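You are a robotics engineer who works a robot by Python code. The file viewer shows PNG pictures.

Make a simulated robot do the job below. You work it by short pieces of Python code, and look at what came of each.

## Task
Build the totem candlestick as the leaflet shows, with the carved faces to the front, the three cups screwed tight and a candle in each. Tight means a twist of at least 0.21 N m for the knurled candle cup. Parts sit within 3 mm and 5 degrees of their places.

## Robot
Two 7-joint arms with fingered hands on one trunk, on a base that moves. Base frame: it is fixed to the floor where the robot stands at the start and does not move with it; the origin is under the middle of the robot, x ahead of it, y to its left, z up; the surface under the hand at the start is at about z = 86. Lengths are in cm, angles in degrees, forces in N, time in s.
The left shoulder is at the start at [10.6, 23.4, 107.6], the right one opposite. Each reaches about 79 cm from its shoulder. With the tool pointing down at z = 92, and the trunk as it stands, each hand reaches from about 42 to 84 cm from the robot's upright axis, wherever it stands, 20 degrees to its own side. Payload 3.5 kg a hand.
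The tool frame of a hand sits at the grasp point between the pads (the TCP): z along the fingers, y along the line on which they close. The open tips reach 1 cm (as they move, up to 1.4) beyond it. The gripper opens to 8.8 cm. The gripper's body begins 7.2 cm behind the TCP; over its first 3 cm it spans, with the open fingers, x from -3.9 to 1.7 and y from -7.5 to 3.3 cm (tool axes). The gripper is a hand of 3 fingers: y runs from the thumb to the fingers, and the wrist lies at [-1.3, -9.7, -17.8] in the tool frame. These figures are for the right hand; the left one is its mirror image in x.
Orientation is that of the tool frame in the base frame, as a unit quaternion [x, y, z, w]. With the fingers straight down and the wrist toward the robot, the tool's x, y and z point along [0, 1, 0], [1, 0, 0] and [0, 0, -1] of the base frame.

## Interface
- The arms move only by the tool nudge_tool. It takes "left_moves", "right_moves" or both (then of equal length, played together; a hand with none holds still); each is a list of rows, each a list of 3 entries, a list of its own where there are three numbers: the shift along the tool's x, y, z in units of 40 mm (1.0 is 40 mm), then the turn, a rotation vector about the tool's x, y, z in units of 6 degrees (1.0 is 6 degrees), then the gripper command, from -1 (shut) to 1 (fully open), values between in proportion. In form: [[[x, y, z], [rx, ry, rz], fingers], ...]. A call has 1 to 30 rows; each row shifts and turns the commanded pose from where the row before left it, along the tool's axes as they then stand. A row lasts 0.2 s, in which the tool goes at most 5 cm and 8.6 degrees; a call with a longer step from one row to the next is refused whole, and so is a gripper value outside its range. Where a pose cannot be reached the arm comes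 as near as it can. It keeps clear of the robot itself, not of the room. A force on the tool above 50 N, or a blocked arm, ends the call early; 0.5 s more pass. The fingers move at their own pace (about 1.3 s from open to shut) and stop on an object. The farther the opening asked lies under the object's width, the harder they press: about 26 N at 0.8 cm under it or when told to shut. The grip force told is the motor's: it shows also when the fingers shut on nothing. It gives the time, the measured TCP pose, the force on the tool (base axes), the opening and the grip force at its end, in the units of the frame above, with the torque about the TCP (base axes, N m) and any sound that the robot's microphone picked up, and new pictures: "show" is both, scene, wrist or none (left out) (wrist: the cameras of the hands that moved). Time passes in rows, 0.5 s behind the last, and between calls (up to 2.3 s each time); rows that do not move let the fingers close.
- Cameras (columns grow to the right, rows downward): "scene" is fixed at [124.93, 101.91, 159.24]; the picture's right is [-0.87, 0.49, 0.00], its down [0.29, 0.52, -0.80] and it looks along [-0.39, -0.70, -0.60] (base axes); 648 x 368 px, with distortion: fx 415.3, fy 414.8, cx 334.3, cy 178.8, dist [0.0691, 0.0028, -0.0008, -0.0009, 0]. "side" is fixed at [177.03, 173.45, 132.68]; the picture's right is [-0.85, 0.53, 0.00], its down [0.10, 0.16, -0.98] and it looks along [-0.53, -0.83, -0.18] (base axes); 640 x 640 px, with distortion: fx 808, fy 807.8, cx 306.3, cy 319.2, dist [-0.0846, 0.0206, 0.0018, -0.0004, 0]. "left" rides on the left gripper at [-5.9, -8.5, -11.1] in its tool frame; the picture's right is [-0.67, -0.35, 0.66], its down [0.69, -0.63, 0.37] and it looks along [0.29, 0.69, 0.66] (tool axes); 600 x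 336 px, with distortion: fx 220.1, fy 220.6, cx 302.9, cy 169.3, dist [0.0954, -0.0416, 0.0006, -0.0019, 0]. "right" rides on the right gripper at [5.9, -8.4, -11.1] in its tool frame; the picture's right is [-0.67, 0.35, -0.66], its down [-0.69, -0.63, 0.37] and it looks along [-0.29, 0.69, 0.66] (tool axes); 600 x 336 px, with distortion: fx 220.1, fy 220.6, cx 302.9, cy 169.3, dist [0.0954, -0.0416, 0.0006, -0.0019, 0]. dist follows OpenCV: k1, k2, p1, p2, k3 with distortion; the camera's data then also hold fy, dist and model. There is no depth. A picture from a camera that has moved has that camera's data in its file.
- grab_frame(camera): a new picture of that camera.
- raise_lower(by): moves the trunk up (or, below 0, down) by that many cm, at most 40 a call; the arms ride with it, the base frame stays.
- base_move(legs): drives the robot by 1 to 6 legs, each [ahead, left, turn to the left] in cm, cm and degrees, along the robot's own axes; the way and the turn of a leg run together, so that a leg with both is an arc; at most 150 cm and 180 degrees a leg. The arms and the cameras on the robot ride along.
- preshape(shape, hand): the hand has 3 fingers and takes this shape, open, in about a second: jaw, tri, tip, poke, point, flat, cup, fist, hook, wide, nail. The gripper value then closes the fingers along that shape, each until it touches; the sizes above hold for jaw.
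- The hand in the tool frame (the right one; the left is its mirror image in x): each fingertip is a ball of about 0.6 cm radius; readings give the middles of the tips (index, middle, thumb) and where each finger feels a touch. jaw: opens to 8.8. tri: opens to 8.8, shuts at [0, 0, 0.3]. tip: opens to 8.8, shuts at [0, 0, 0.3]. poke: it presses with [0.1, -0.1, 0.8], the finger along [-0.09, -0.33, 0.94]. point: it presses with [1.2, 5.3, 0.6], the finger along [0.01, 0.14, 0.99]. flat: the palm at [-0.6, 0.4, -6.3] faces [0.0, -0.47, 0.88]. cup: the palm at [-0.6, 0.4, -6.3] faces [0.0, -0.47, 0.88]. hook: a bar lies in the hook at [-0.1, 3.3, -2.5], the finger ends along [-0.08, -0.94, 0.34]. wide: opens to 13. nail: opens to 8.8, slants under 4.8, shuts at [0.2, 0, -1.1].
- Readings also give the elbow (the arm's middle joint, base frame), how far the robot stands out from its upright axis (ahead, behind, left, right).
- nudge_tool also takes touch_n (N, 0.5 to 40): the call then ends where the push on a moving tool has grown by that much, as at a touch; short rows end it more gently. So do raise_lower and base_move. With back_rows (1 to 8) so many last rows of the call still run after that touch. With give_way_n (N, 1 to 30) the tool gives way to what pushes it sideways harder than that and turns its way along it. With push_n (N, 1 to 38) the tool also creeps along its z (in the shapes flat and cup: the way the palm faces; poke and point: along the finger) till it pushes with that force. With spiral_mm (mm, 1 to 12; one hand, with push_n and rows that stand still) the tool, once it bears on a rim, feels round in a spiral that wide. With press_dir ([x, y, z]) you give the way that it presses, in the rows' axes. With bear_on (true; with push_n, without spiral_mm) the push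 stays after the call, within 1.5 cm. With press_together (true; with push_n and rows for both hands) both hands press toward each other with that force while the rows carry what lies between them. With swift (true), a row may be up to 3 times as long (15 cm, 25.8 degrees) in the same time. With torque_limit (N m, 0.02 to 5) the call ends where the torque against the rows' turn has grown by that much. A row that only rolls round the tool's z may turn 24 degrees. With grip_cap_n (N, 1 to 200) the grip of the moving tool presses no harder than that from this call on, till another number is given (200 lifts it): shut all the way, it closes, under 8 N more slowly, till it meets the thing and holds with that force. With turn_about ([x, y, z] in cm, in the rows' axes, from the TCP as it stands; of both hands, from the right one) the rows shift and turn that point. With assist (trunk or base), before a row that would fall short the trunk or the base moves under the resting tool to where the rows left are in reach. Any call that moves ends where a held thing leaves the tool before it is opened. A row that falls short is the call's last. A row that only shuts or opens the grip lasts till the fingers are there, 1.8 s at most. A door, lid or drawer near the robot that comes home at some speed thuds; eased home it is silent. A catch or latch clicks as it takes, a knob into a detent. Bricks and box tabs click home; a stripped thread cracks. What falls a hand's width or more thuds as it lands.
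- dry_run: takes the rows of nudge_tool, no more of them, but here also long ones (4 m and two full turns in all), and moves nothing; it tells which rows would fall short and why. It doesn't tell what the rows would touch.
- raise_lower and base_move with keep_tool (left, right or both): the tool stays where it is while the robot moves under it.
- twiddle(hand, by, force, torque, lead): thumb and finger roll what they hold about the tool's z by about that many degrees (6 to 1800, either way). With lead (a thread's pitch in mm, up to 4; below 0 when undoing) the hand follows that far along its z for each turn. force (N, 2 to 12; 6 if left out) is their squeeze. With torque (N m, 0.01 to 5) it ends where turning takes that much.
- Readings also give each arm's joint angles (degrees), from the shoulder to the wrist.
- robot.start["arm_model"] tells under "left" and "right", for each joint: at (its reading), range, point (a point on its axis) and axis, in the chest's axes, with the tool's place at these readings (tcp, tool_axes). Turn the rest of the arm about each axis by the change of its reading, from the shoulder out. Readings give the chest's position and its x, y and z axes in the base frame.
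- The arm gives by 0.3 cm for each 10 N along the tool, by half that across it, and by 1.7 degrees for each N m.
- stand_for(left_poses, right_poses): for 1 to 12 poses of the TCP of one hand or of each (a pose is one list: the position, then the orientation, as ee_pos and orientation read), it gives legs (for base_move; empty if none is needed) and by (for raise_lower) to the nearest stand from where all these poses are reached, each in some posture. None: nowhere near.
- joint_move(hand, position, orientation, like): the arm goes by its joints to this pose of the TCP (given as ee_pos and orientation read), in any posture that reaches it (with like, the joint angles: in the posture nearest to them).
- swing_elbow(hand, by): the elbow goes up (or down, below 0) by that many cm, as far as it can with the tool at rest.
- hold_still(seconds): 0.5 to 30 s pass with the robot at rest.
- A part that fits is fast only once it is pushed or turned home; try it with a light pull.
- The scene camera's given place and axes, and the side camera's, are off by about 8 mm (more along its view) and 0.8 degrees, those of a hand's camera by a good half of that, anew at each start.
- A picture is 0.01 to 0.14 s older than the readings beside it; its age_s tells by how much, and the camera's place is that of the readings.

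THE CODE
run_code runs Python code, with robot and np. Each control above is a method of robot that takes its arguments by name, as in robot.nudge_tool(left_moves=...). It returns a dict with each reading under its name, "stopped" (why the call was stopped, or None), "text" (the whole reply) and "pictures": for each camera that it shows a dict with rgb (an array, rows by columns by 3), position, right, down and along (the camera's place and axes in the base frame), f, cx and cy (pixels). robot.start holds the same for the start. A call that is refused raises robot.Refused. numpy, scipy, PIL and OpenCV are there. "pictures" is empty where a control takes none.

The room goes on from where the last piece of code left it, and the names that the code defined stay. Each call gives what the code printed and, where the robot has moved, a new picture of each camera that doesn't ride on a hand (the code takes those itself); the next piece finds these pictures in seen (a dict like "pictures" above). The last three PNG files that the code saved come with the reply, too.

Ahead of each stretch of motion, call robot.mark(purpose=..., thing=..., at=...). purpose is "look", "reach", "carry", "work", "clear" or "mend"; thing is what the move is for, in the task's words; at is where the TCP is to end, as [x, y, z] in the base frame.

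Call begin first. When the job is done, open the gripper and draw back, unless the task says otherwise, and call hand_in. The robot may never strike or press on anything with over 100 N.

Request:
begin()

```text
The code runs in /workdir/runs/start0.
clock: 0.0
left_ee_pos: [47.52, 32.25, 116.9]
left_orientation: [0.706, 0.708, -0.001, 0.0]
left_wrist_force: [0.2, -1.0, -0.3]
left_wrist_torque: [-0.04, -0.01, 0.02]
left_gripper_width: 8.79
left_gripper_force: 0.1
left_shape: jaw
left_fingertips: [[-0.53, 4.91, 0.19], [0.97, 5.0, 0.29], [0.0, -5.0, 0.12]]
left_joint angles: [100.1, 93.6, -37.2, 107.0, 136.3, -122.2, 83.2]
left_elbow: [21.67, 49.65, 117.25]
right_ee_pos: [55.24, -13.34, 115.33]
right_orientation: [0.707, 0.707, -0.001, 0.0]
right_wrist_force: [0.5, 0.0, -0.3]
right_wrist_torque: [0.04, 0.02, 0.01]
right_gripper_width: 8.73
right_gripper_force: 0.0
right_shape: jaw
right_fingertips: [[0.59, 4.93, 0.18], [-0.85, 4.98, 0.27], [0.01, -5.08, 0.06]]
right_joint angles: [133.3, 65.6, -80.3, 96.3, -120.7, 103.5, -151.8]
right_elbow: [30.95, -38.12, 124.94]
trunk travel left (down, up): [-15.0, 30.5]
robot x, y, heading: [-0.02, 0.34, -0.1]
stands out: [61.7, 23.4, 56.6, 44.7]
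chest position: [4.7, 0.12, 106.68]
chest axes: [[0.9694, -0.0002, -0.2454], [0.0, 1.0, -0.0007], [0.2454, 0.0007, 0.9694]]
at 0 s; pictures: scene, side
```

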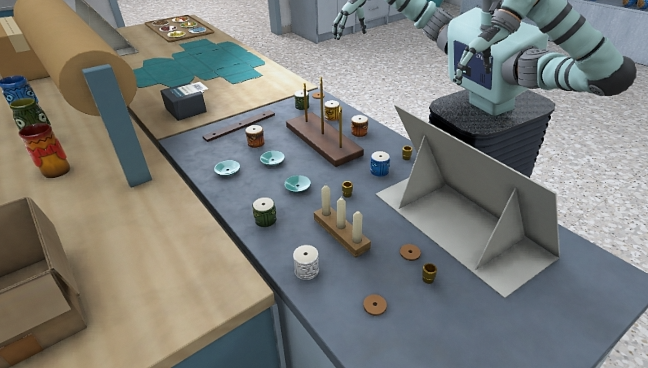

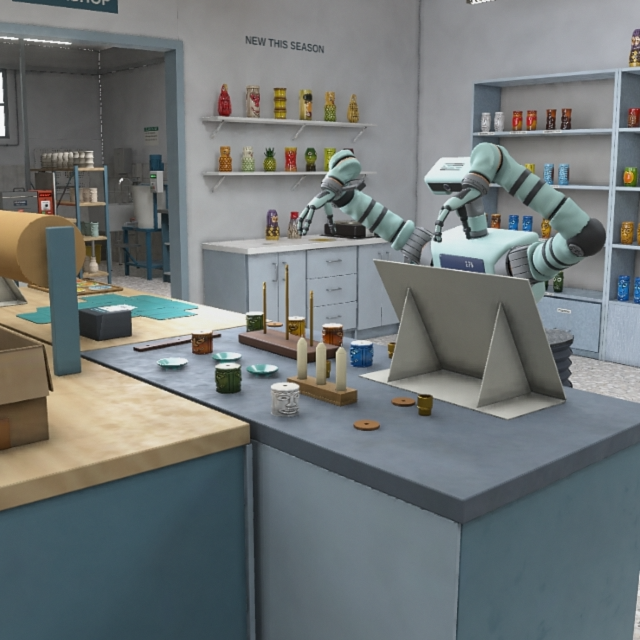

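```python
from PIL import Image
import cv2, os
def save(p,name,scale=1,crop=None):
    a = p['rgb'] if isinstance(p,dict) else p
    im=Image.fromarray(np.asarray(a).astype(np.uint8))
    if crop: im=im.crop(crop)
    if scale!=1: im=im.resize((int(im.width*scale),int(im.height*scale)),Image.LANCZOS)
    im.save(name)
print(robot.start.keys())
P0={}
for c in ['left','right','scene','side']:
    r=robot.grab_frame(camera=c)
    P0[c]=r['pictures'][c]
    print(c,{k:v for k,v in P0[c].items() if k!='rgb'})
save(P0['left'],'l.png',2);save(P0['right'],'r.png',2);save(P0['scene'],'s.png',3,(170,50,590,340))
print(robot.start['arm_model'])
```

```text
dict_keys(['stopped', 'text', 'clock', 'left_ee_pos', 'left_orientation', 'left_wrist_force', 'left_wrist_torque', 'left_gripper_width', 'left_gripper_force', 'left_shape', 'left_fingertips', 'left_joint angles', 'left_elbow', 'right_ee_pos', 'right_orientation', 'right_wrist_force', 'right_wrist_torque', 'right_gripper_width', 'right_gripper_force', 'right_shape', 'right_fingertips', 'right_joint angles', 'right_elbow', 'trunk travel left (down, up)', 'robot x, y, heading', 'stands out', 'chest position', 'chest axes', 'pictures', 'arm_model'])
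left {'position': array([ 38.94,  26.51, 128.01]), 'right': array([-0.3478, -0.6719, -0.6538]), 'down': array([-0.6309,  0.6837, -0.367 ]), 'along': array([ 0.6936,  0.2847, -0.6617]), 'f': 220.1, 'cx': 302.9, 'cy': 169.3, 'fy': 220.6, 'dist': array([ 0.0954, -0.0416,  0.0006, -0.0019,  0.    ]), 'model': 'radial', 'age_s': 0.111}
right {'position': array([ 46.77,  -7.44, 126.45]), 'right': array([ 0.3496, -0.6707,  0.6541]), 'down': array([-0.6305, -0.6848, -0.3652]), 'along': array([ 0.693 , -0.2849, -0.6623]), 'f': 220.1, 'cx': 302.9, 'cy': 169.3, 'fy': 220.6, 'dist': array([ 0.0954, -0.0416,  0.0006, -0.0019,  0.    ]), 'model': 'radial', 'age_s': 0.108}
scene {'position': array([124.93, 101.91, 159.24]), 'right': array([-0.8731,  0.4876,  0.    ]), 'down': array([ 0.291 ,  0.5211, -0.8023]), 'along': array([-0.3912, -0.7005, -0.5969]), 'f': 415.3, 'cx': 334.3, 'cy': 178.8, 'fy': 414.8, 'dist': array([ 0.0691,  0.0028, -0.0008, -0.0009,  0.    ]), 'model': 'radial', 'age_s': 0.077}
side {'position': array([177.03, 173.45, 132.68]), 'right': array([-0.8454,  0.5342,  0.    ]), 'down': array([ 0.0987,  0.1562, -0.9828]), 'along': array([-0.525 , -0.8308, -0.1848]), 'f': 808.0, 'cx': 306.3, 'cy': 319.2, 'fy': 807.8, 'dist': array([-0.0846,  0.0206,  0.0018, -0.0004,  0.    ]), 'model': 'radial', 'age_s': 0.112}
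{'left': {'at': [100.11, 93.62, -37.23, 107.01, 136.32, -122.18, 83.21], 'range': [[-66.0, 170.0], [-23.0, 147.0], [-147.0, 147.0], [2.0, 144.0], [-164.0, 164.0], [-164.0, 164.0], [-172.0, 172.0]], 'point': [[3.58, 17.23, 0.06], [5.53, 23.27, 2.31], [7.6, 31.55, 5.27], [13.7, 49.72, 14.52], [17.9, 45.98, 22.28], [24.71, 33.36, 35.42], [29.0, 33.37, 31.98]], 'axis': [[0.0013, -0.9551, -0.2961], [-0.179, -0.2916, 0.9397], [-0.2296, -0.9163, -0.3281], [0.87, -0.0421, -0.4912], [-0.35, 0.6489, -0.6756], [-0.9275, -0.1035, -0.3592], [-0.781, -0.0009, 0.6245]], 'slides': [False, False, False, False, False, False, False], 'tcp': [38.5, 32.11, 20.59], 'tool_axes': [[-0.0011, 1.0, 0.0], [0.9688, 0.0011, 0.2479], [0.2479, 0.0003, -0.9688]]}, 'right': {'at': [133.35, 65.64, -80.3, 96.26, -120.75, 103.48, -151.76], 'range': [[-66.0, 170.0], [-23.0, 147.0], [-147.0, 147.0], [2.0, 144.0], [-164.0, 164.0], [-164.0, 164.0], [-172.0, 172.0]], 'point': [[3.58, -17.37, 0.04], [5.02, -23.12, 3.25], [9.35, -28.37, 9.19], [20.68, -38.27, 24.23], [25.52, -31.73, 29.32], [32.61, -14.85, 35.84], [36.9, -14.84, 32.4]], 'axis': [[-0.0009, -0.9555, 0.2949], [0.6891, -0.2143, -0.6923], [0.48, -0.5807, 0.6576], [-0.7707, 0.0789, 0.6323], [0.3642, 0.8688, 0.3355], [0.1343, 0.7634, -0.6318], [0.7807, 0.0007, -0.6249]], 'slides': [False, False, False, False, False, False, False], 'tcp': [46.39, -13.56, 21.01], 'tool_axes': [[-0.0002, 1.0, 0.0008], [0.9689, 0.0, 0.2475], [0.2475, 0.0008, -0.9689]]}}
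at 0 s; pictures: l.png, r.png, s.png
```

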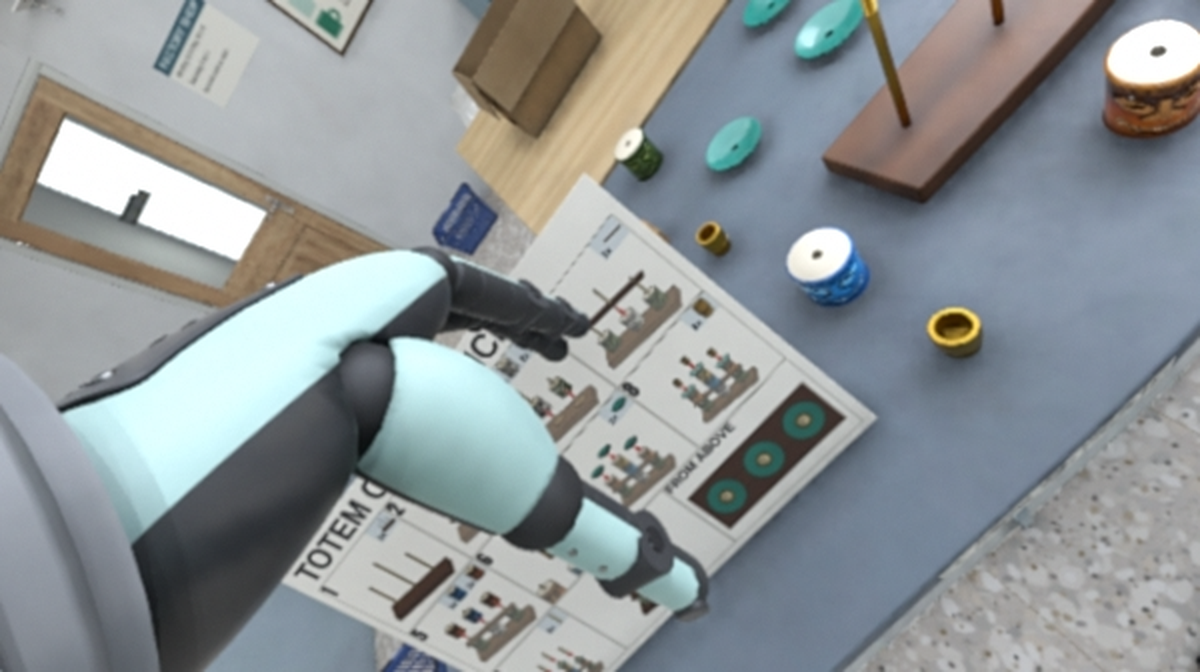

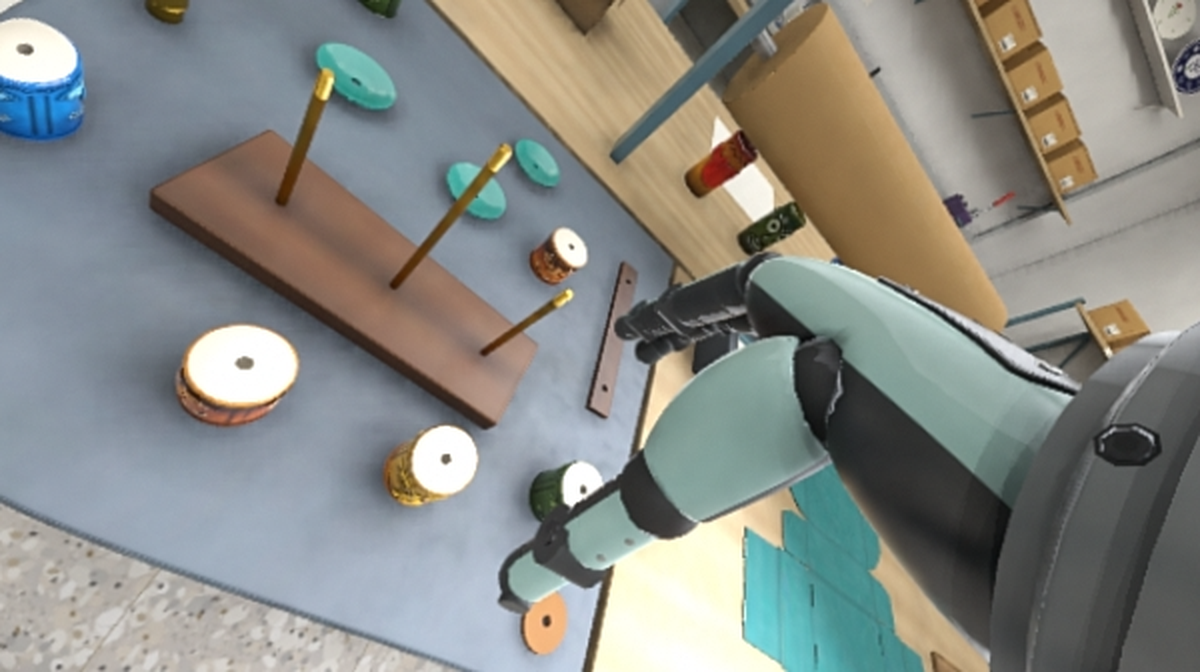

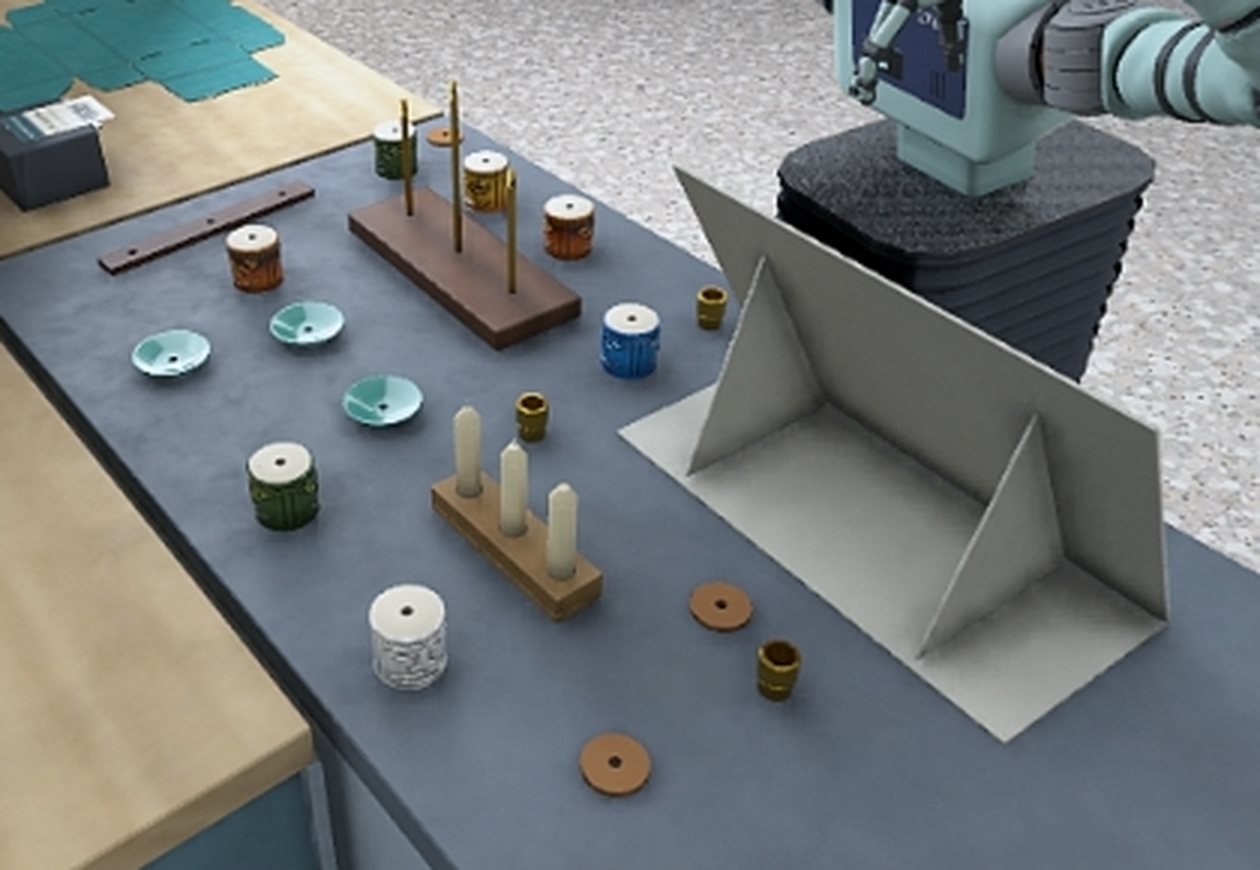

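```python
from scipy.spatial.transform import Rotation as Rot
def Kof(p): return np.array([[p['f'],0,p['cx']],[0,p['fy'],p['cy']],[0,0,1.]])
def Rof(p):
    M=np.array([p['right'],p['down'],p['along']],float)
    u,s,vt=np.linalg.svd(M); return u@vt
def ray(p,uv):
    q=cv2.undistortPointsIter(np.array([[uv]],float),Kof(p),np.array(p['dist'],float),None,None,(cv2.TERM_CRITERIA_COUNT|cv2.TERM_CRITERIA_EPS,50,1e-9))[0,0]
    d=Rof(p).T@np.array([q[0],q[1],1.]); return d/np.linalg.norm(d)
def onz(p,uv,z):
    d=ray(p,uv);o=np.array(p['position'],float);return o+d*(z-o[2])/d[2]
def proj(p,X):
    X=np.atleast_2d(np.array(X,float)); c=(X-np.array(p['position']))@Rof(p).T
    x=c[:,0]/c[:,2];y=c[:,1]/c[:,2];k1,k2,p1,p2,k3=p['dist'];r2=x*x+y*y
    g=1+k1*r2+k2*r2**2+k3*r2**3
    xd=x*g+2*p1*x*y+p2*(r2+2*x*x);yd=y*g+p1*(r2+2*y*y)+2*p2*x*y
    return np.stack([p['f']*xd+p['cx'],p['fy']*yd+p['cy']],1)
def tri(obs):
    A=np.zeros((3,3));b=np.zeros(3);L=[]
    for p,uv in obs:
        d=ray(p,uv);o=np.array(p['position'],float);M=np.eye(3)-np.outer(d,d);A+=M;b+=M@o;L.append((M,o))
    X=np.linalg.solve(A,b);return X,[round(float(np.linalg.norm(M@(X-o))),2) for M,o in L]
np.set_printoptions(precision=2,suppress=True,linewidth=160)
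S=P0['scene'];D=P0['side'];L=P0['left'];Rr=P0['right']
def s3(u,v): return (170+(u+.5)/3-.5,50+(v+.5)/3-.5)
def h2(u,v): return ((u+.5)/2-.5,(v+.5)/2-.5)
print('leaf top R',tri([(S,s3(675,166)),(D,(374,259)),(L,h2(585,174))]))
print('leaf top L',tri([(S,s3(1158,432)),(D,(529,280))]))
print('leaf bot L',tri([(S,s3(1167,623)),(D,(565,401))]))
print('leaf bot R',onz(L,h2(877,416),86))
print('rod L tip',tri([(S,s3(511,171)),(D,(311,292)),(Rr,h2(327,72))]))
print('rod M tip',tri([(S,s3(454,82)),(D,(286,264)),(Rr,h2(506,148))]))
print('rod R tip',tri([(S,s3(404,100)),(D,(264,282)),(Rr,h2(569,292))]))
print('rod L base',tri([(S,s3(512,292)),(L,h2(906,124)),(Rr,h2(282,203))]))
print('rod M base',tri([(S,s3(458,251)),(L,h2(998,22)),(Rr,h2(395,286))]))
print('rod R base',tri([(S,s3(409,215)),(Rr,h2(484,353))]))
for n,uv,z in [('blue',(631,318),90.5),('brown1',(568,206),90.5),('yellow',(486,160),90.5),('green1',(395,130),90.5),('brown2',(252,236),90.5),('green2',(281,462),90.5),('white',(407,611),90.5),('w1',(445,135),86.4),('w2',(721,604),86.4),('w3',(615,762),86.4),('cup1',(711,293),89),('cup2',(532,401),89),('cup3',(779,652),89),('d1',(173,358),86.3),('d2',(308,329),86.3),('d3',(383,406),86.3),('bar1',(132,252),86.6),('bar2',(210,221),86.6),('bar3',(282,192),86.6),('c1',(467,408),95),('c2',(514,442),95),('c3',(564,484),95)]:
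    print(n,onz(S,s3(*uv),z))
save(D,'d.png',4,(120,240,460,450))
```

```text
leaf top R (array([ 67.29,  28.48, 112.85]), [0.28, 0.43, 0.26])
leaf top L (array([ 62.02,  69.77, 112.19]), [0.12, 0.12])
leaf bot L (array([46.68, 67.72, 85.81]), [0.41, 0.41])
leaf bot R [53.2  26.44 86.  ]
rod L tip (array([ 69.99,   6.61, 102.99]), [0.62, 0.73, 0.24])
rod M tip (array([ 70.93,  -3.43, 108.7 ]), [0.53, 0.56, 0.25])
rod R tip (array([ 72.05, -13.07, 103.12]), [0.71, 0.65, 0.3])
rod L base (array([69.89,  6.86, 89.97]), [0.18, 0.46, 0.37])
rod M base (array([70.91, -2.95, 90.12]), [0.07, 0.47, 0.42])
rod R base (array([ 71.74, -12.81,  89.84]), [0.24, 0.24])
blue [62.26 17.77 90.5 ]
brown1 [55.44 -5.08 90.5 ]
yellow [ 58.01 -19.89  90.5 ]
green1 [ 64.06 -32.9   90.5 ]
brown2 [ 89.48 -16.1   90.5 ]
green2 [100.95  21.71  90.5 ]
white [99.1  42.43 90.5 ]
w1 [ 55.24 -36.31  86.4 ]
w2 [75.52 50.3  86.4 ]
w3 [91.12 58.62 86.4 ]
cup1 [50.91 16.09 89.  ]
cup2 [76.83 23.06 89.  ]
cup3 [76.52 57.99 89.  ]
d1 [102.93  -3.78  86.3 ]
d2 [89.09 -2.09 86.3 ]
d3 [87.89 13.73 86.3 ]
bar1 [100.6  -25.83  86.6 ]
bar2 [ 90.54 -28.53  86.6 ]
bar3 [ 80.42 -31.29  86.6 ]
c1 [86.23 27.96 95.  ]
c2 [85.04 33.84 95.  ]
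c3 [84.22 40.25 95.  ]
at 0 s; pictures: d.png
```

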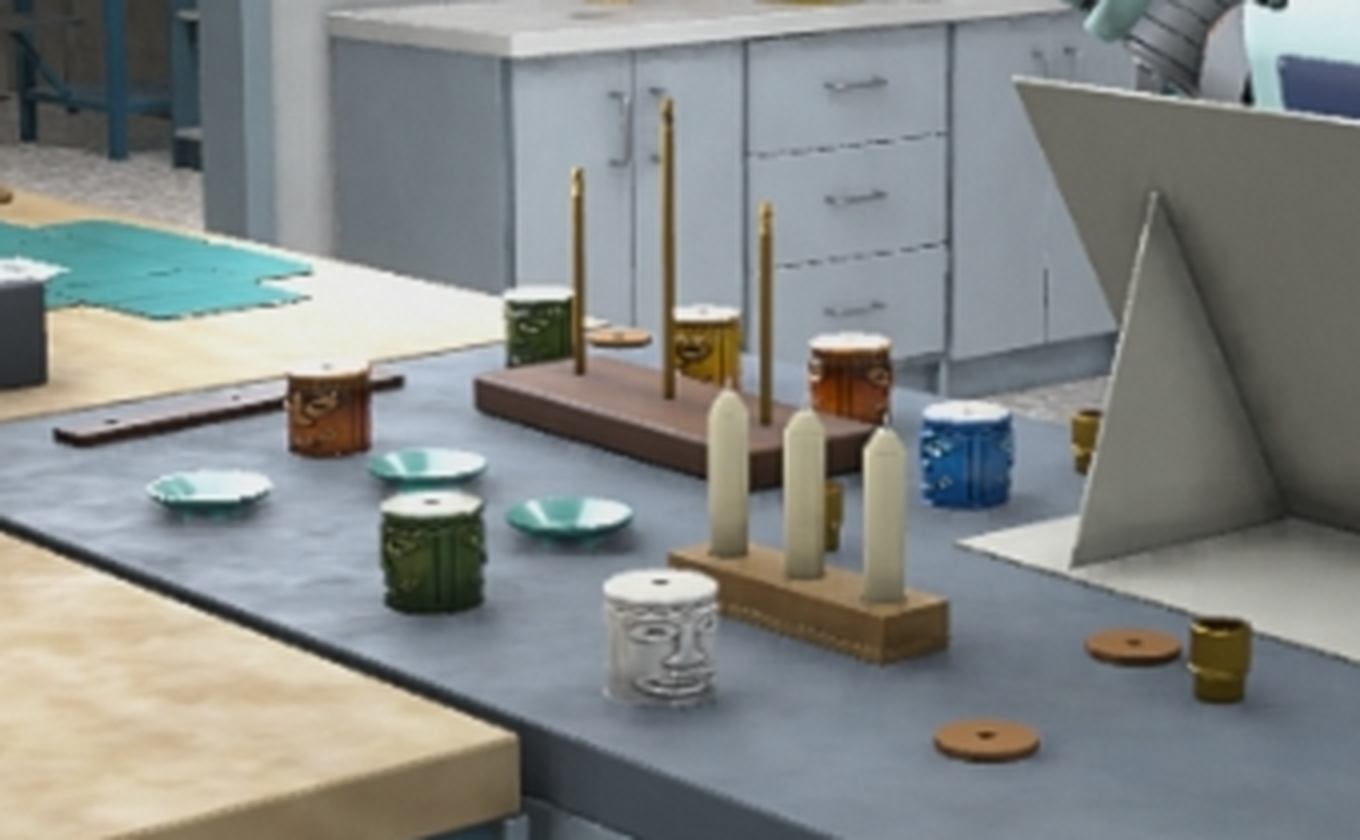

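```python
def rect(p,o,ex,ey,w,h,ppc,interp=cv2.INTER_CUBIC):
    xs=(np.arange(int(w*ppc))+.5)/ppc; ys=(np.arange(int(h*ppc))+.5)/ppc
    X=np.array(o)[None,None]+xs[None,:,None]*np.array(ex)+ys[:,None,None]*np.array(ey)
    uv=proj(p,X.reshape(-1,3)).reshape(len(ys),len(xs),2).astype(np.float32)
    c=(X-np.array(p['position']))@Rof(p).T
    bad=(c[...,2]<=0.1)|(np.hypot(c[...,0],c[...,1])>1.7*c[...,2])
    uv[bad]=-10
    return cv2.remap(np.asarray(p['rgb']).astype(np.uint8),uv[...,0],uv[...,1],interp)
TL=np.array([62.0,69.8,112.4]);TR=np.array([67.3,28.5,112.6]);BL=np.array([46.9,67.8,86.])
lex=(TR-TL)/np.linalg.norm(TR-TL);ley=BL-TL;ley-=lex*(ley@lex);ley/=np.linalg.norm(ley)
ln=np.cross(ley,lex);print(lex,ley,ln)
save(rect(L,TL-2*lex-2*ley,lex,ley,46,35,30),'leaf.png')
```

```text
[ 0.13 -0.99  0.  ] [-0.5  -0.07 -0.87] [-0.86 -0.11  0.5 ]
at 0 s; pictures: leaf.png
```

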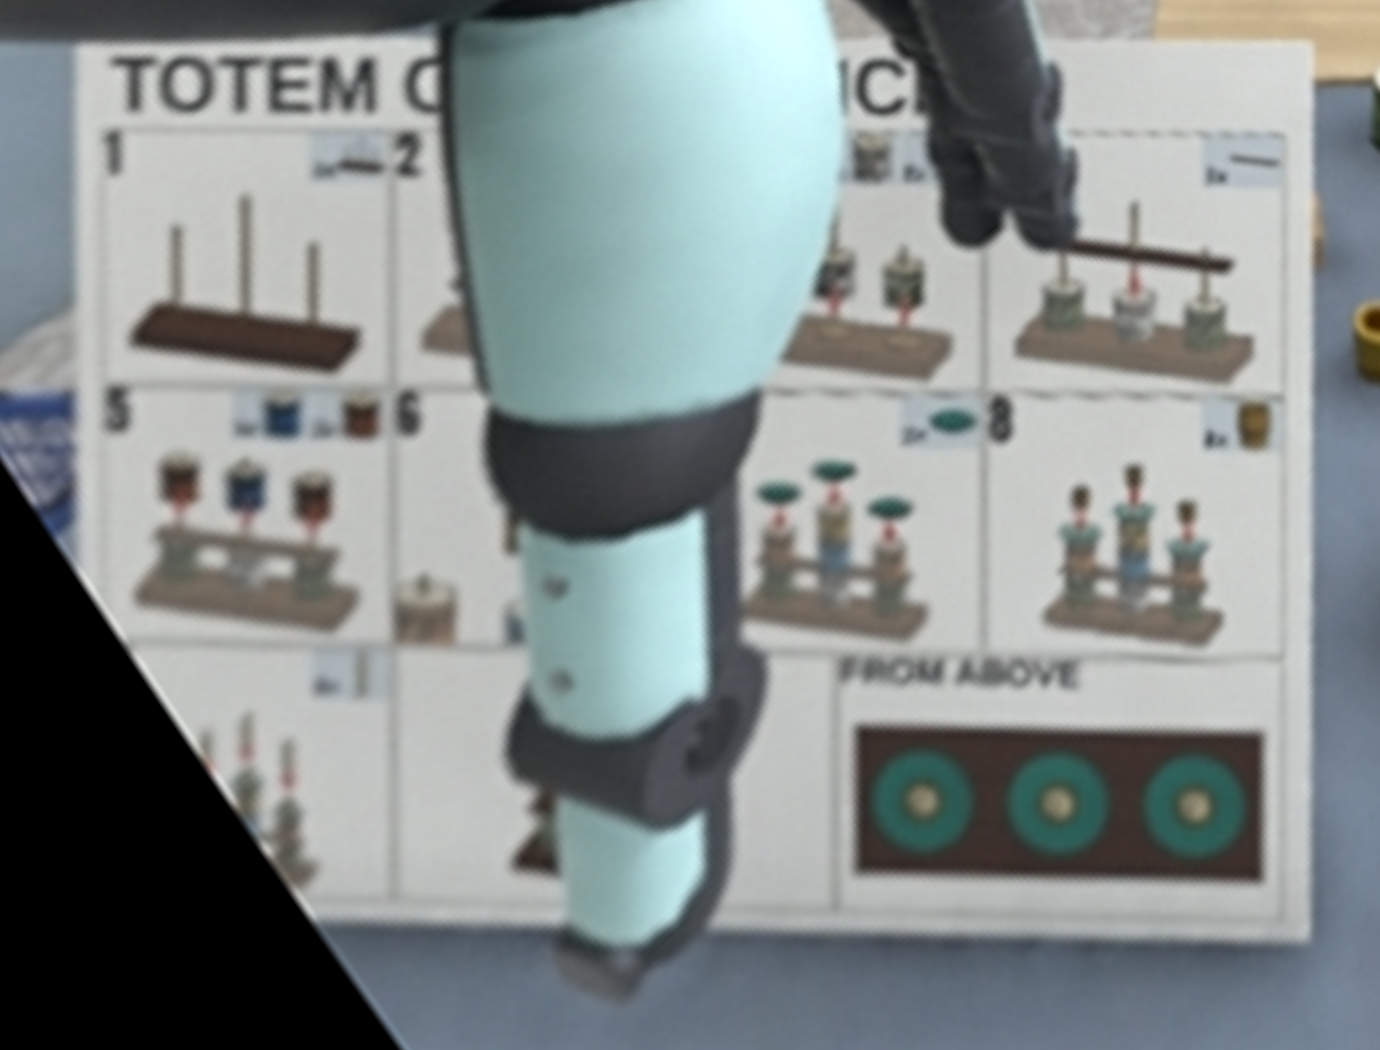

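```python
print('table')
for n,uv in [('front edge',(647,272)),('front edge2',(560,226)),('front edge3',(410,138)),('front-right',(317,88)),('far-right',(158,139)),('far',(273,292)),('far2',(338,366)),('left edge',(647,282)),('left edge2',(590,366))]:
    print(n,onz(S,uv,86))
print('far-left corner',onz(D,(462,501),86))
for n,uv in [('f',(625,433)),('g',(1003,742)),('h',(1167,623)),('gusset1',(690,473)),('gusset2',(918,658))]:
    print(n,onz(S,s3(*uv),86.2))
print('gusset tops',tri([(S,s3(765,257)),(D,(409,288))]),tri([(S,s3(1036,414)),(D,(501,303))]))
print('edge L',onz(L,h2(830,670),86),onz(L,h2(1199,340),86),onz(Rr,h2(0,497),86),onz(Rr,h2(440,668),86))
def top(p,x0,x1,y0,y1,z,ppc):
    # map view: x up, y to the left
    return rect(p,[x1,y1,z],[0,-1,0],[-1,0,0],y1-y0,x1-x0,ppc)
save(top(S,30,125,-60,100,86,8),'top.png')
# hand mask for the left camera
mask=np.zeros((336,600),np.uint8)
cv2.fillPoly(mask,[np.array([(0,350),(60,395),(270,275),(430,240),(600,305),(590,360),(530,365),(565,450),(720,570),(710,625),(660,625),(510,545),(360,485),(200,672),(0,672)])//2],255)
mask=cv2.dilate(mask,np.ones((9,9),np.uint8))
```

```text
table
front edge [33.58 79.68 86.  ]
front edge2 [37.01 61.14 86.  ]
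front edge3 [43.17  8.21 86.  ]
front-right [ 52.3  -42.91  86.  ]
far-right [117.45 -32.16  86.  ]
far [108.36  45.21  86.  ]
far2 [104.26  66.31  86.  ]
left edge [36.38 81.3  86.  ]
left edge2 [64.32 87.71 86.  ]
far-left corner [100.62  94.16  86.  ]
f [69.84 28.42 86.2 ]
g [66.21 70.11 86.2 ]
h [46.64 68.08 86.2 ]
gusset1 [67.97 36.03 86.2 ]
gusset2 [65.83 61.69 86.2 ]
gusset tops (array([ 61.98,  34.76, 106.22]), [0.18, 0.18]) (array([ 59.49,  60.47, 106.28]), [0.15, 0.15])
edge L [41.4  41.63 86.  ] [45.62 10.16 86.  ] [47.11  1.54 86.  ] [ 50.89 -26.    86.  ]
at 0 s; pictures: top.png
```

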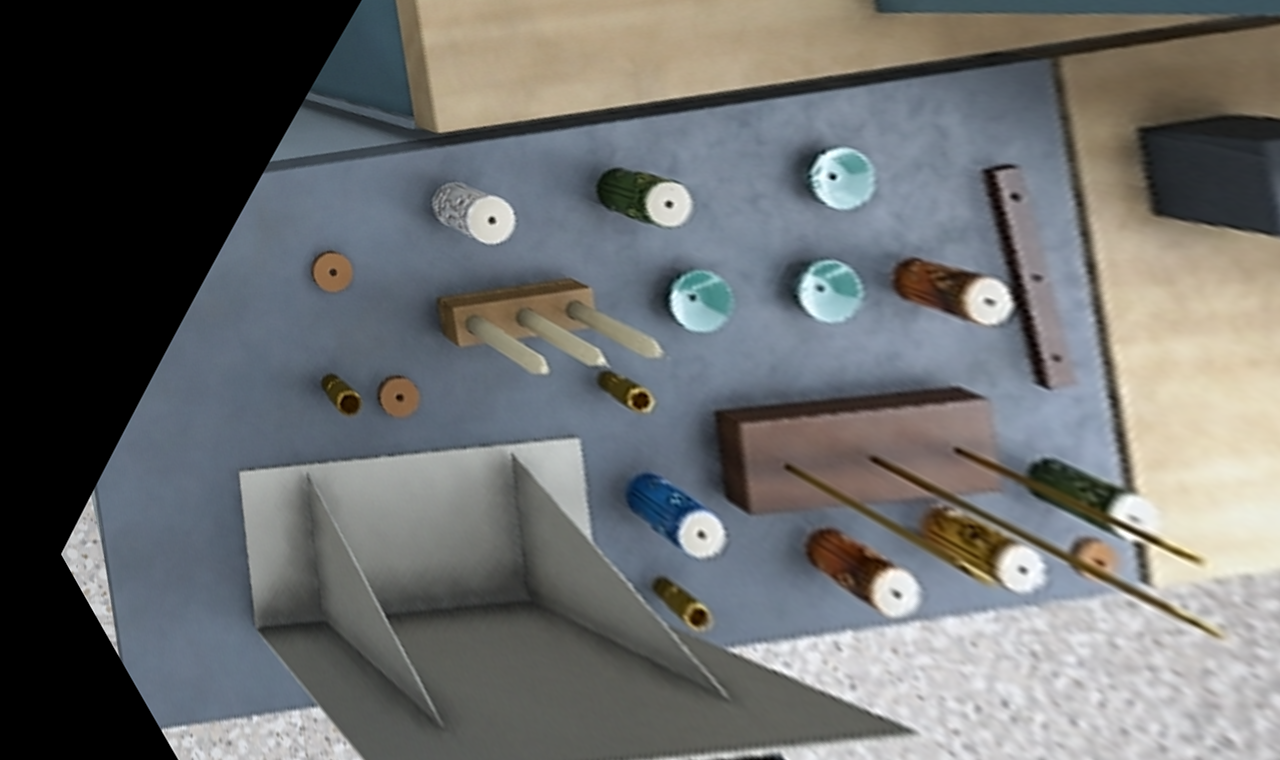

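```python
from scipy.spatial.transform import Slerp
from scipy.optimize import least_squares
AM=robot.start['arm_model']
st=dict(robot.start)
def fk(h,q,cp,ca):
    m=AM[h];Rm=np.eye(3);t=np.zeros(3);pts=[]
    for i in range(7):
        p=np.array(m['point'][i]);a=np.array(m['axis'][i]);a=a/np.linalg.norm(a)
        pts.append(Rm@p+t)
        Ri=Rot.from_rotvec(a*np.radians(q[i]-m['at'][i])).as_matrix()
        t=Rm@(p-Ri@p)+t;Rm=Rm@Ri
    tcp=Rm@np.array(m['tcp'])+t;T=Rm@np.array(m['tool_axes']).T
    C=np.array(ca).T
    return np.array(cp)+C@tcp,C@T,np.array(cp)+np.array(pts)@C.T
for h in ['left','right']:
    print(fk(h,st[h+'_joint angles'],st['chest position'],st['chest axes']))
def pose(h,s=None):
    s=s or st
    return np.array(s[h+'_ee_pos'],float),Rot.from_quat(s[h+'_orientation']).as_matrix()
R0=np.array([[0,1,0],[1,0,0],[0,0,-1.]])
def Rz(a): return Rot.from_euler('z',a,degrees=True).as_matrix()
def Ry(a): return Rot.from_euler('y',a,degrees=True).as_matrix()
def Rx(a): return Rot.from_euler('x',a,degrees=True).as_matrix()
def ori(yaw=0,pitch=0,roll=0):
    # pitch>0: fingers lean forward (away from wrist side); roll about the closing line
    return Rz(yaw)@Ry(-pitch)@Rx(roll)@R0
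CAMT={}
for h in ['left','right']:
    p,Rm=pose(h);c=P0[h]
    CAMT[h]=(Rm.T@(np.array(c['position'])-p),Rof(c)@Rm)
    print(CAMT[h])
def vcam(h,p,Rm):
    c=dict(P0[h]);t,M=CAMT[h];c['position']=p+Rm@t;A=M@Rm.T
    c['right'],c['down'],c['along']=A;return c
gx,gy=np.meshgrid(np.linspace(1,31,11),np.linspace(3,29,9))
G=TL+gx.reshape(-1,1)*lex+gy.reshape(-1,1)*ley
def score(p,Rm):
    c=vcam('left',p,Rm);cc=(G-c['position'])@Rof(c).T
    if (cc[:,2]<3).any(): return -1,0
    uv=proj(c,G);ok=(uv[:,0]>2)&(uv[:,0]<597)&(uv[:,1]>2)&(uv[:,1]<333)
    ui=np.clip(uv,0,[599,335]).astype(int);ok&=mask[ui[:,1],ui[:,0]]==0
    r=np.minimum(np.linalg.norm(proj(c,G+lex)-uv,axis=1),np.linalg.norm(proj(c,G+ley)-uv,axis=1))
    return ok.mean(),np.percentile(r,20)
rng=np.random.default_rng(0);res=[]
for i in range(40000):
    p=rng.uniform([30,35,100],[55,75,125]);a=rng.uniform([-50,-10,-40],[50,60,40])
    Rm=ori(*a)
    tips=p+np.array([[0,5,1],[0,-5,1],[0,6,-8]])@Rm.T
    if ((tips-TL)@ln).min()<5: continue
    s,r=score(p,Rm)
    if s>0.93: res.append((r*s**4,s,r,p,a))
res.sort(key=lambda x:-x[0])
for r in res[:15]: print(r)
```

```text
(array([ 47.08,  32.24, 117.18]), array([[-0.,  1.,  0.],
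       [ 1.,  0., -0.],
       [-0.,  0., -1.]]), array([[  8.19,  17.35, 105.85],
       [ 10.63,  23.39, 107.55],
       [ 13.36,  31.67, 109.9 ],
       [ 21.55,  49.84, 117.36],
       [ 27.53,  46.11, 123.85],
       [ 37.35,  33.5 , 134.93],
       [ 40.66,  33.5 , 130.55]]))
(array([ 54.8, -13.4, 115.6]), array([[-0.,  1.,  0.],
       [ 1.,  0., -0.],
       [-0.,  0., -1.]]), array([[  8.18, -17.25, 105.85],
       [ 10.36, -23.  , 108.61],
       [ 16.03, -28.24, 113.31],
       [ 30.72, -38.12, 125.11],
       [ 36.65, -31.57, 128.84],
       [ 45.12, -14.68, 133.38],
       [ 48.42, -14.67, 128.99]]))
(array([ -5.73,  -8.61, -11.09]), array([[-0.67, -0.35,  0.66],
       [ 0.69, -0.63,  0.37],
       [ 0.28,  0.7 ,  0.66]]))
(array([  5.88,  -8.49, -11.12]), array([[-0.67,  0.35, -0.65],
       [-0.68, -0.63,  0.37],
       [-0.28,  0.69,  0.66]]))
(np.float64(7.6477961237559), np.float64(0.98989898989899), np.float64(7.964761534887959), array([ 51.33,  60.26, 118.3 ]), array([-23.08,   3.79,  16.55]))
(np.float64(7.589994904667197), np.float64(0.98989898989899), np.float64(7.9045647253734765), array([ 42.64,  69.05, 105.13]), array([ 16.15,  14.2 , -34.91]))
(np.float64(7.365206171248823), np.float64(1.0), np.float64(7.365206171248823), array([ 48.91,  65.86, 116.23]), array([-20.71,  12.4 ,   4.8 ]))
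(np.float64(7.2191436506051), np.float64(0.9696969696969697), np.float64(8.1647244045918), array([ 52.71,  64.61, 116.7 ]), array([-27.51,   6.64,  13.52]))
(np.float64(6.917262927819012), np.float64(0.98989898989899), np.float64(7.203951151765538), array([ 44.  ,  68.98, 114.57]), array([ 10.37,  15.34, -23.35]))
(np.float64(6.880539226479148), np.float64(0.98989898989899), np.float64(7.165705424615216), array([ 46.38,  70.34, 116.61]), array([  5.95,  12.9 , -22.13]))
(np.float64(6.861976655494439), np.float64(1.0), np.float64(6.861976655494439), array([ 44.14,  71.04, 106.65]), array([  9.04,  12.58, -34.37]))
(np.float64(6.82139809576604), np.float64(0.9797979797979798), np.float64(7.401627709384036), array([ 50.12,  60.03, 120.32]), array([-37.76,   0.3 ,  31.72]))
(np.float64(6.813385055999039), np.float64(0.98989898989899), np.float64(7.095768027580552), array([ 48.4 ,  60.65, 120.51]), array([-22.75,   9.53,  11.51]))
(np.float64(6.74515685394115), np.float64(0.9696969696969697), np.float64(7.628653680212729), array([ 51.81,  58.43, 117.17]), array([-34.51,   1.04,  20.59]))
(np.float64(6.742392976081036), np.float64(0.9696969696969697), np.float64(7.62552778299999), array([ 52.55,  56.32, 117.2 ]), array([-33.55,  -7.92,  24.62]))
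(np.float64(6.597225885450888), np.float64(0.9494949494949495), np.float64(8.116909771654182), array([ 50.55,  56.44, 118.24]), array([-26.49,   6.5 ,  30.15]))
(np.float64(6.575771336448554), np.float64(0.9797979797979798), np.float64(7.135107884209349), array([ 43.93,  66.  , 114.2 ]), array([-23.35,  18.9 ,  17.02]))
(np.float64(6.564658398544855), np.float64(0.98989898989899), np.float64(6.836732812476068), array([ 37.88,  69.04, 107.64]), array([ 17.94,  21.08, -30.46]))
(np.float64(6.561517050880506), np.float64(1.0), np.float64(6.561517050880506), array([ 39.92,  71.39, 106.1 ]), array([ 17.74,   4.48, -38.32]))
at 0 s; pictures: none, as the robot has not moved
```

```python
GR={'left':1.0,'right':1.0}
def upd(r):
    global st
    for k,v in r.items():
        if k not in('pictures','text','stopped'): st[k]=v
    return r
def dense(p0,Ra,wps,g0,rnd=3.0):
    # wps: list of (p,R,g); polyline with rounded corners, densely sampled
    Ps=[np.array(p0,float)];Rs=[Ra];Gs=[g0]
    for w in wps:
        Ps.append(np.array(w[0],float) if w[0] is not None else Ps[-1]);Rs.append(w[1] if len(w)>1 and w[1] is not None else Rs[-1]);Gs.append(w[2] if len(w)>2 and w[2] is not None else Gs[-1])
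    Ps=np.array(Ps);RR=Rot.from_matrix(np.array(Rs));n=len(Ps)-1
    sl=Slerp(np.arange(n+1),RR)
    Ls=np.linalg.norm(np.diff(Ps,axis=0),axis=1)
    us=np.linspace(0,n,n*200+1)
    P=np.stack([np.interp(us,np.arange(n+1),Ps[:,k]) for k in range(3)],1)
    for i in range(1,n):
        ri=rnd[i-1] if hasattr(rnd,'__len__') else rnd
        if ri<=0 or Ls[i-1]<1e-3 or Ls[i]<1e-3: continue
        a=min(0.5,ri/Ls[i-1]);b=min(0.5,ri/Ls[i])
        A=Ps[i]+(Ps[i-1]-Ps[i])*a;B=Ps[i]+(Ps[i+1]-Ps[i])*b
        m=(us>=i-a)&(us<=i+b);t=np.where(us[m]<i,0.5*(us[m]-(i-a))/a,0.5+0.5*(us[m]-i)/b)[:,None]
        P[m]=(1-t)**2*A+2*t*(1-t)*Ps[i]+t**2*B
    return P,sl(us),np.interp(us,np.arange(n+1),Gs)
def plan(h,wps,v=4.0,w=7.5,rnd=3.0,start=None,g0=None,ease=True,n=None):
    p0,Ra=start or pose(h)
    P,RR,Gs=dense(p0,Ra,wps,GR[h] if g0 is None else g0,rnd)
    dl=np.linalg.norm(np.diff(P,axis=0),axis=1);da=np.degrees((RR[:-1].inv()*RR[1:]).magnitude())
    c=np.concatenate([[0],np.cumsum(np.maximum(dl/v,da/w)+1e-9)]);T=c[-1]
    N=max(1,int(np.ceil(T+(1.0 if ease and T>1.5 else 0))))
    if n: N=max(N,n)
    wt=np.ones(N)
    if ease and N>=3: wt[0]=wt[-1]=0.5
    s=np.cumsum(wt)/wt.sum()*T
    idx=np.clip(np.searchsorted(c,s-1e-9),0,len(c)-1);idx[-1]=len(c)-1
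    rows=[];pp=p0;Rp=Ra;seq=[]
    for i in idx:
        Rn=RR[i].as_matrix()
        rows.append([(Rp.T@(P[i]-pp)/4).tolist(),(np.degrees(Rot.from_matrix(Rp.T@Rn).as_rotvec())/6).tolist(),float(np.clip(Gs[i],-1,1))])
        pp=P[i];Rp=Rn;seq.append((pp,Rp))
    return rows,seq
def eul(Rm):
    a=Rot.from_matrix(Rm@R0.T).as_euler('ZYX',degrees=True);return np.array([a[0],-a[1],a[2]])
def rep(h,r=None):
    p,Rm=pose(h)
    print(h,'pos',p,'ypr',eul(Rm),'F',st[h+'_wrist_force'],'T',st[h+'_wrist_torque'],'w',st[h+'_gripper_width'],'gf',st[h+'_gripper_force'],'elb',st[h+'_elbow'],'| stop:',r['stopped'] if r else None)
def go(h,wps,v=4.0,w=7.5,rnd=3.0,ease=True,quiet=False,tail=0,**kw):
    rows,seq=plan(h,wps,v,w,rnd,ease=ease)
    rows+= [[[0,0,0],[0,0,0],rows[-1][2]]]*tail
    for i in range(0,len(rows),30):
        r=upd(robot.nudge_tool(**{h+'_moves':rows[i:i+30]},**kw))
        GR[h]=rows[min(i+29,len(rows)-1)][2]
        if r['stopped']: break
    if not quiet: rep(h,r)
    return r
def dry(h,wps,v=4.0,w=7.5,rnd=3.0):
    rows,seq=plan(h,wps,v,w,rnd)
    r=robot.dry_run(**{h+'_moves':rows});print(len(rows),r['text']);return r
def cam(c): return robot.grab_frame(camera=c)['pictures'][c]
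wp=[([51,60.5,118.3],ori(-23,5,15))]
dry('left',wp)
```

```text
9 every row is in reach
left fingertips at the last pose, as now bent (base frame): [[55.3, 58.1, 118.6], [55.9, 59.3, 118.9], [46.3, 62.4, 117.9]]
at 0 s; pictures: scene, side
```

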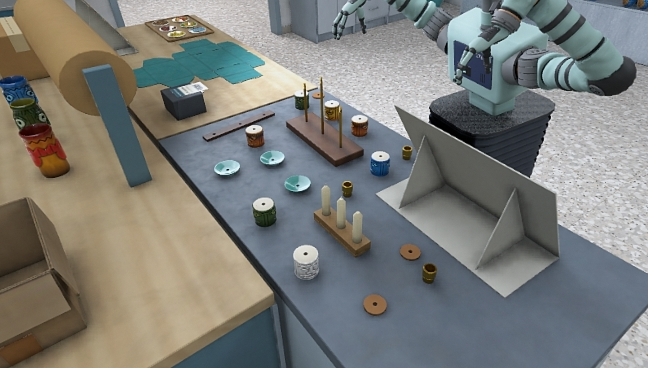

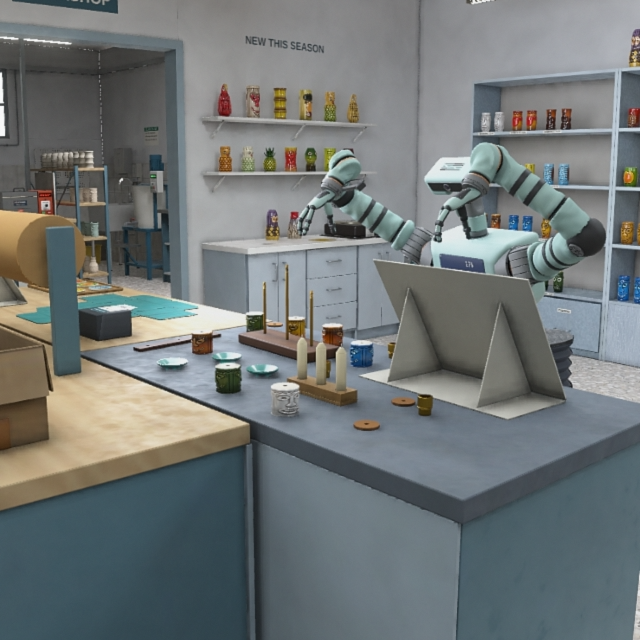

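```python
robot.mark(purpose='look',thing='leaflet',at=[51,60.5,118.3])
r=go('left',wp)
print(r['text'])
L1=cam('left')
save(L1,'l.png',2)
save(rect(L1,TL-2*lex-2*ley,lex,ley,46,35,32),'leaf.png')
```

```text
left pos [ 51.03  60.48 118.24] ypr [-23.06   5.14  14.83] F [0.1, 0.3, 0.7] T [-0.01, 0.0, -0.01] w 8.79 gf 0.0 elb [20.72, 50.55, 115.98] | stop: None
clock: 2.3
left_ee_pos: [51.03, 60.48, 118.24]
left_orientation: [0.823, 0.551, 0.132, -0.034]
left_wrist_force: [0.1, 0.3, 0.7]
left_wrist_torque: [-0.01, 0.0, -0.01]
left_gripper_width: 8.79
left_gripper_force: 0.0
left_shape: jaw
left_fingertips: [[-0.53, 4.91, 0.19], [0.97, 5.0, 0.29], [0.0, -5.0, 0.12]]
left_joint angles: [88.8, 94.8, -24.5, 52.4, 127.7, -114.6, -4.7]
left_elbow: [20.72, 50.55, 115.98]
right_ee_pos: [55.22, -13.33, 115.32]
right_orientation: [0.707, 0.707, -0.001, 0.0]
right_wrist_force: [-0.4, 0.1, -0.1]
right_wrist_torque: [0.0, -0.02, 0.01]
right_gripper_width: 8.74
right_gripper_force: 0.1
right_shape: jaw
right_fingertips: [[0.59, 4.93, 0.18], [-0.85, 4.98, 0.27], [0.01, -5.08, 0.06]]
right_joint angles: [133.3, 65.7, -80.3, 96.3, -120.7, 103.5, -151.8]
right_elbow: [30.95, -38.12, 124.94]
left joints allow a turn about the tool's z of: [20.0, -130.0]
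trunk travel left (down, up): [-15.0, 30.5]
robot x, y, heading: [-0.02, 0.34, -0.1]
stands out: [61.6, 23.4, 67.5, 44.7]
chest position: [4.73, 0.08, 106.66]
chest axes: [[0.9694, -0.0003, -0.2453], [0.0, 1.0, -0.0012], [0.2453, 0.0012, 0.9694]]
at 2 s; pictures: scene, side, l.png, leaf.png
```

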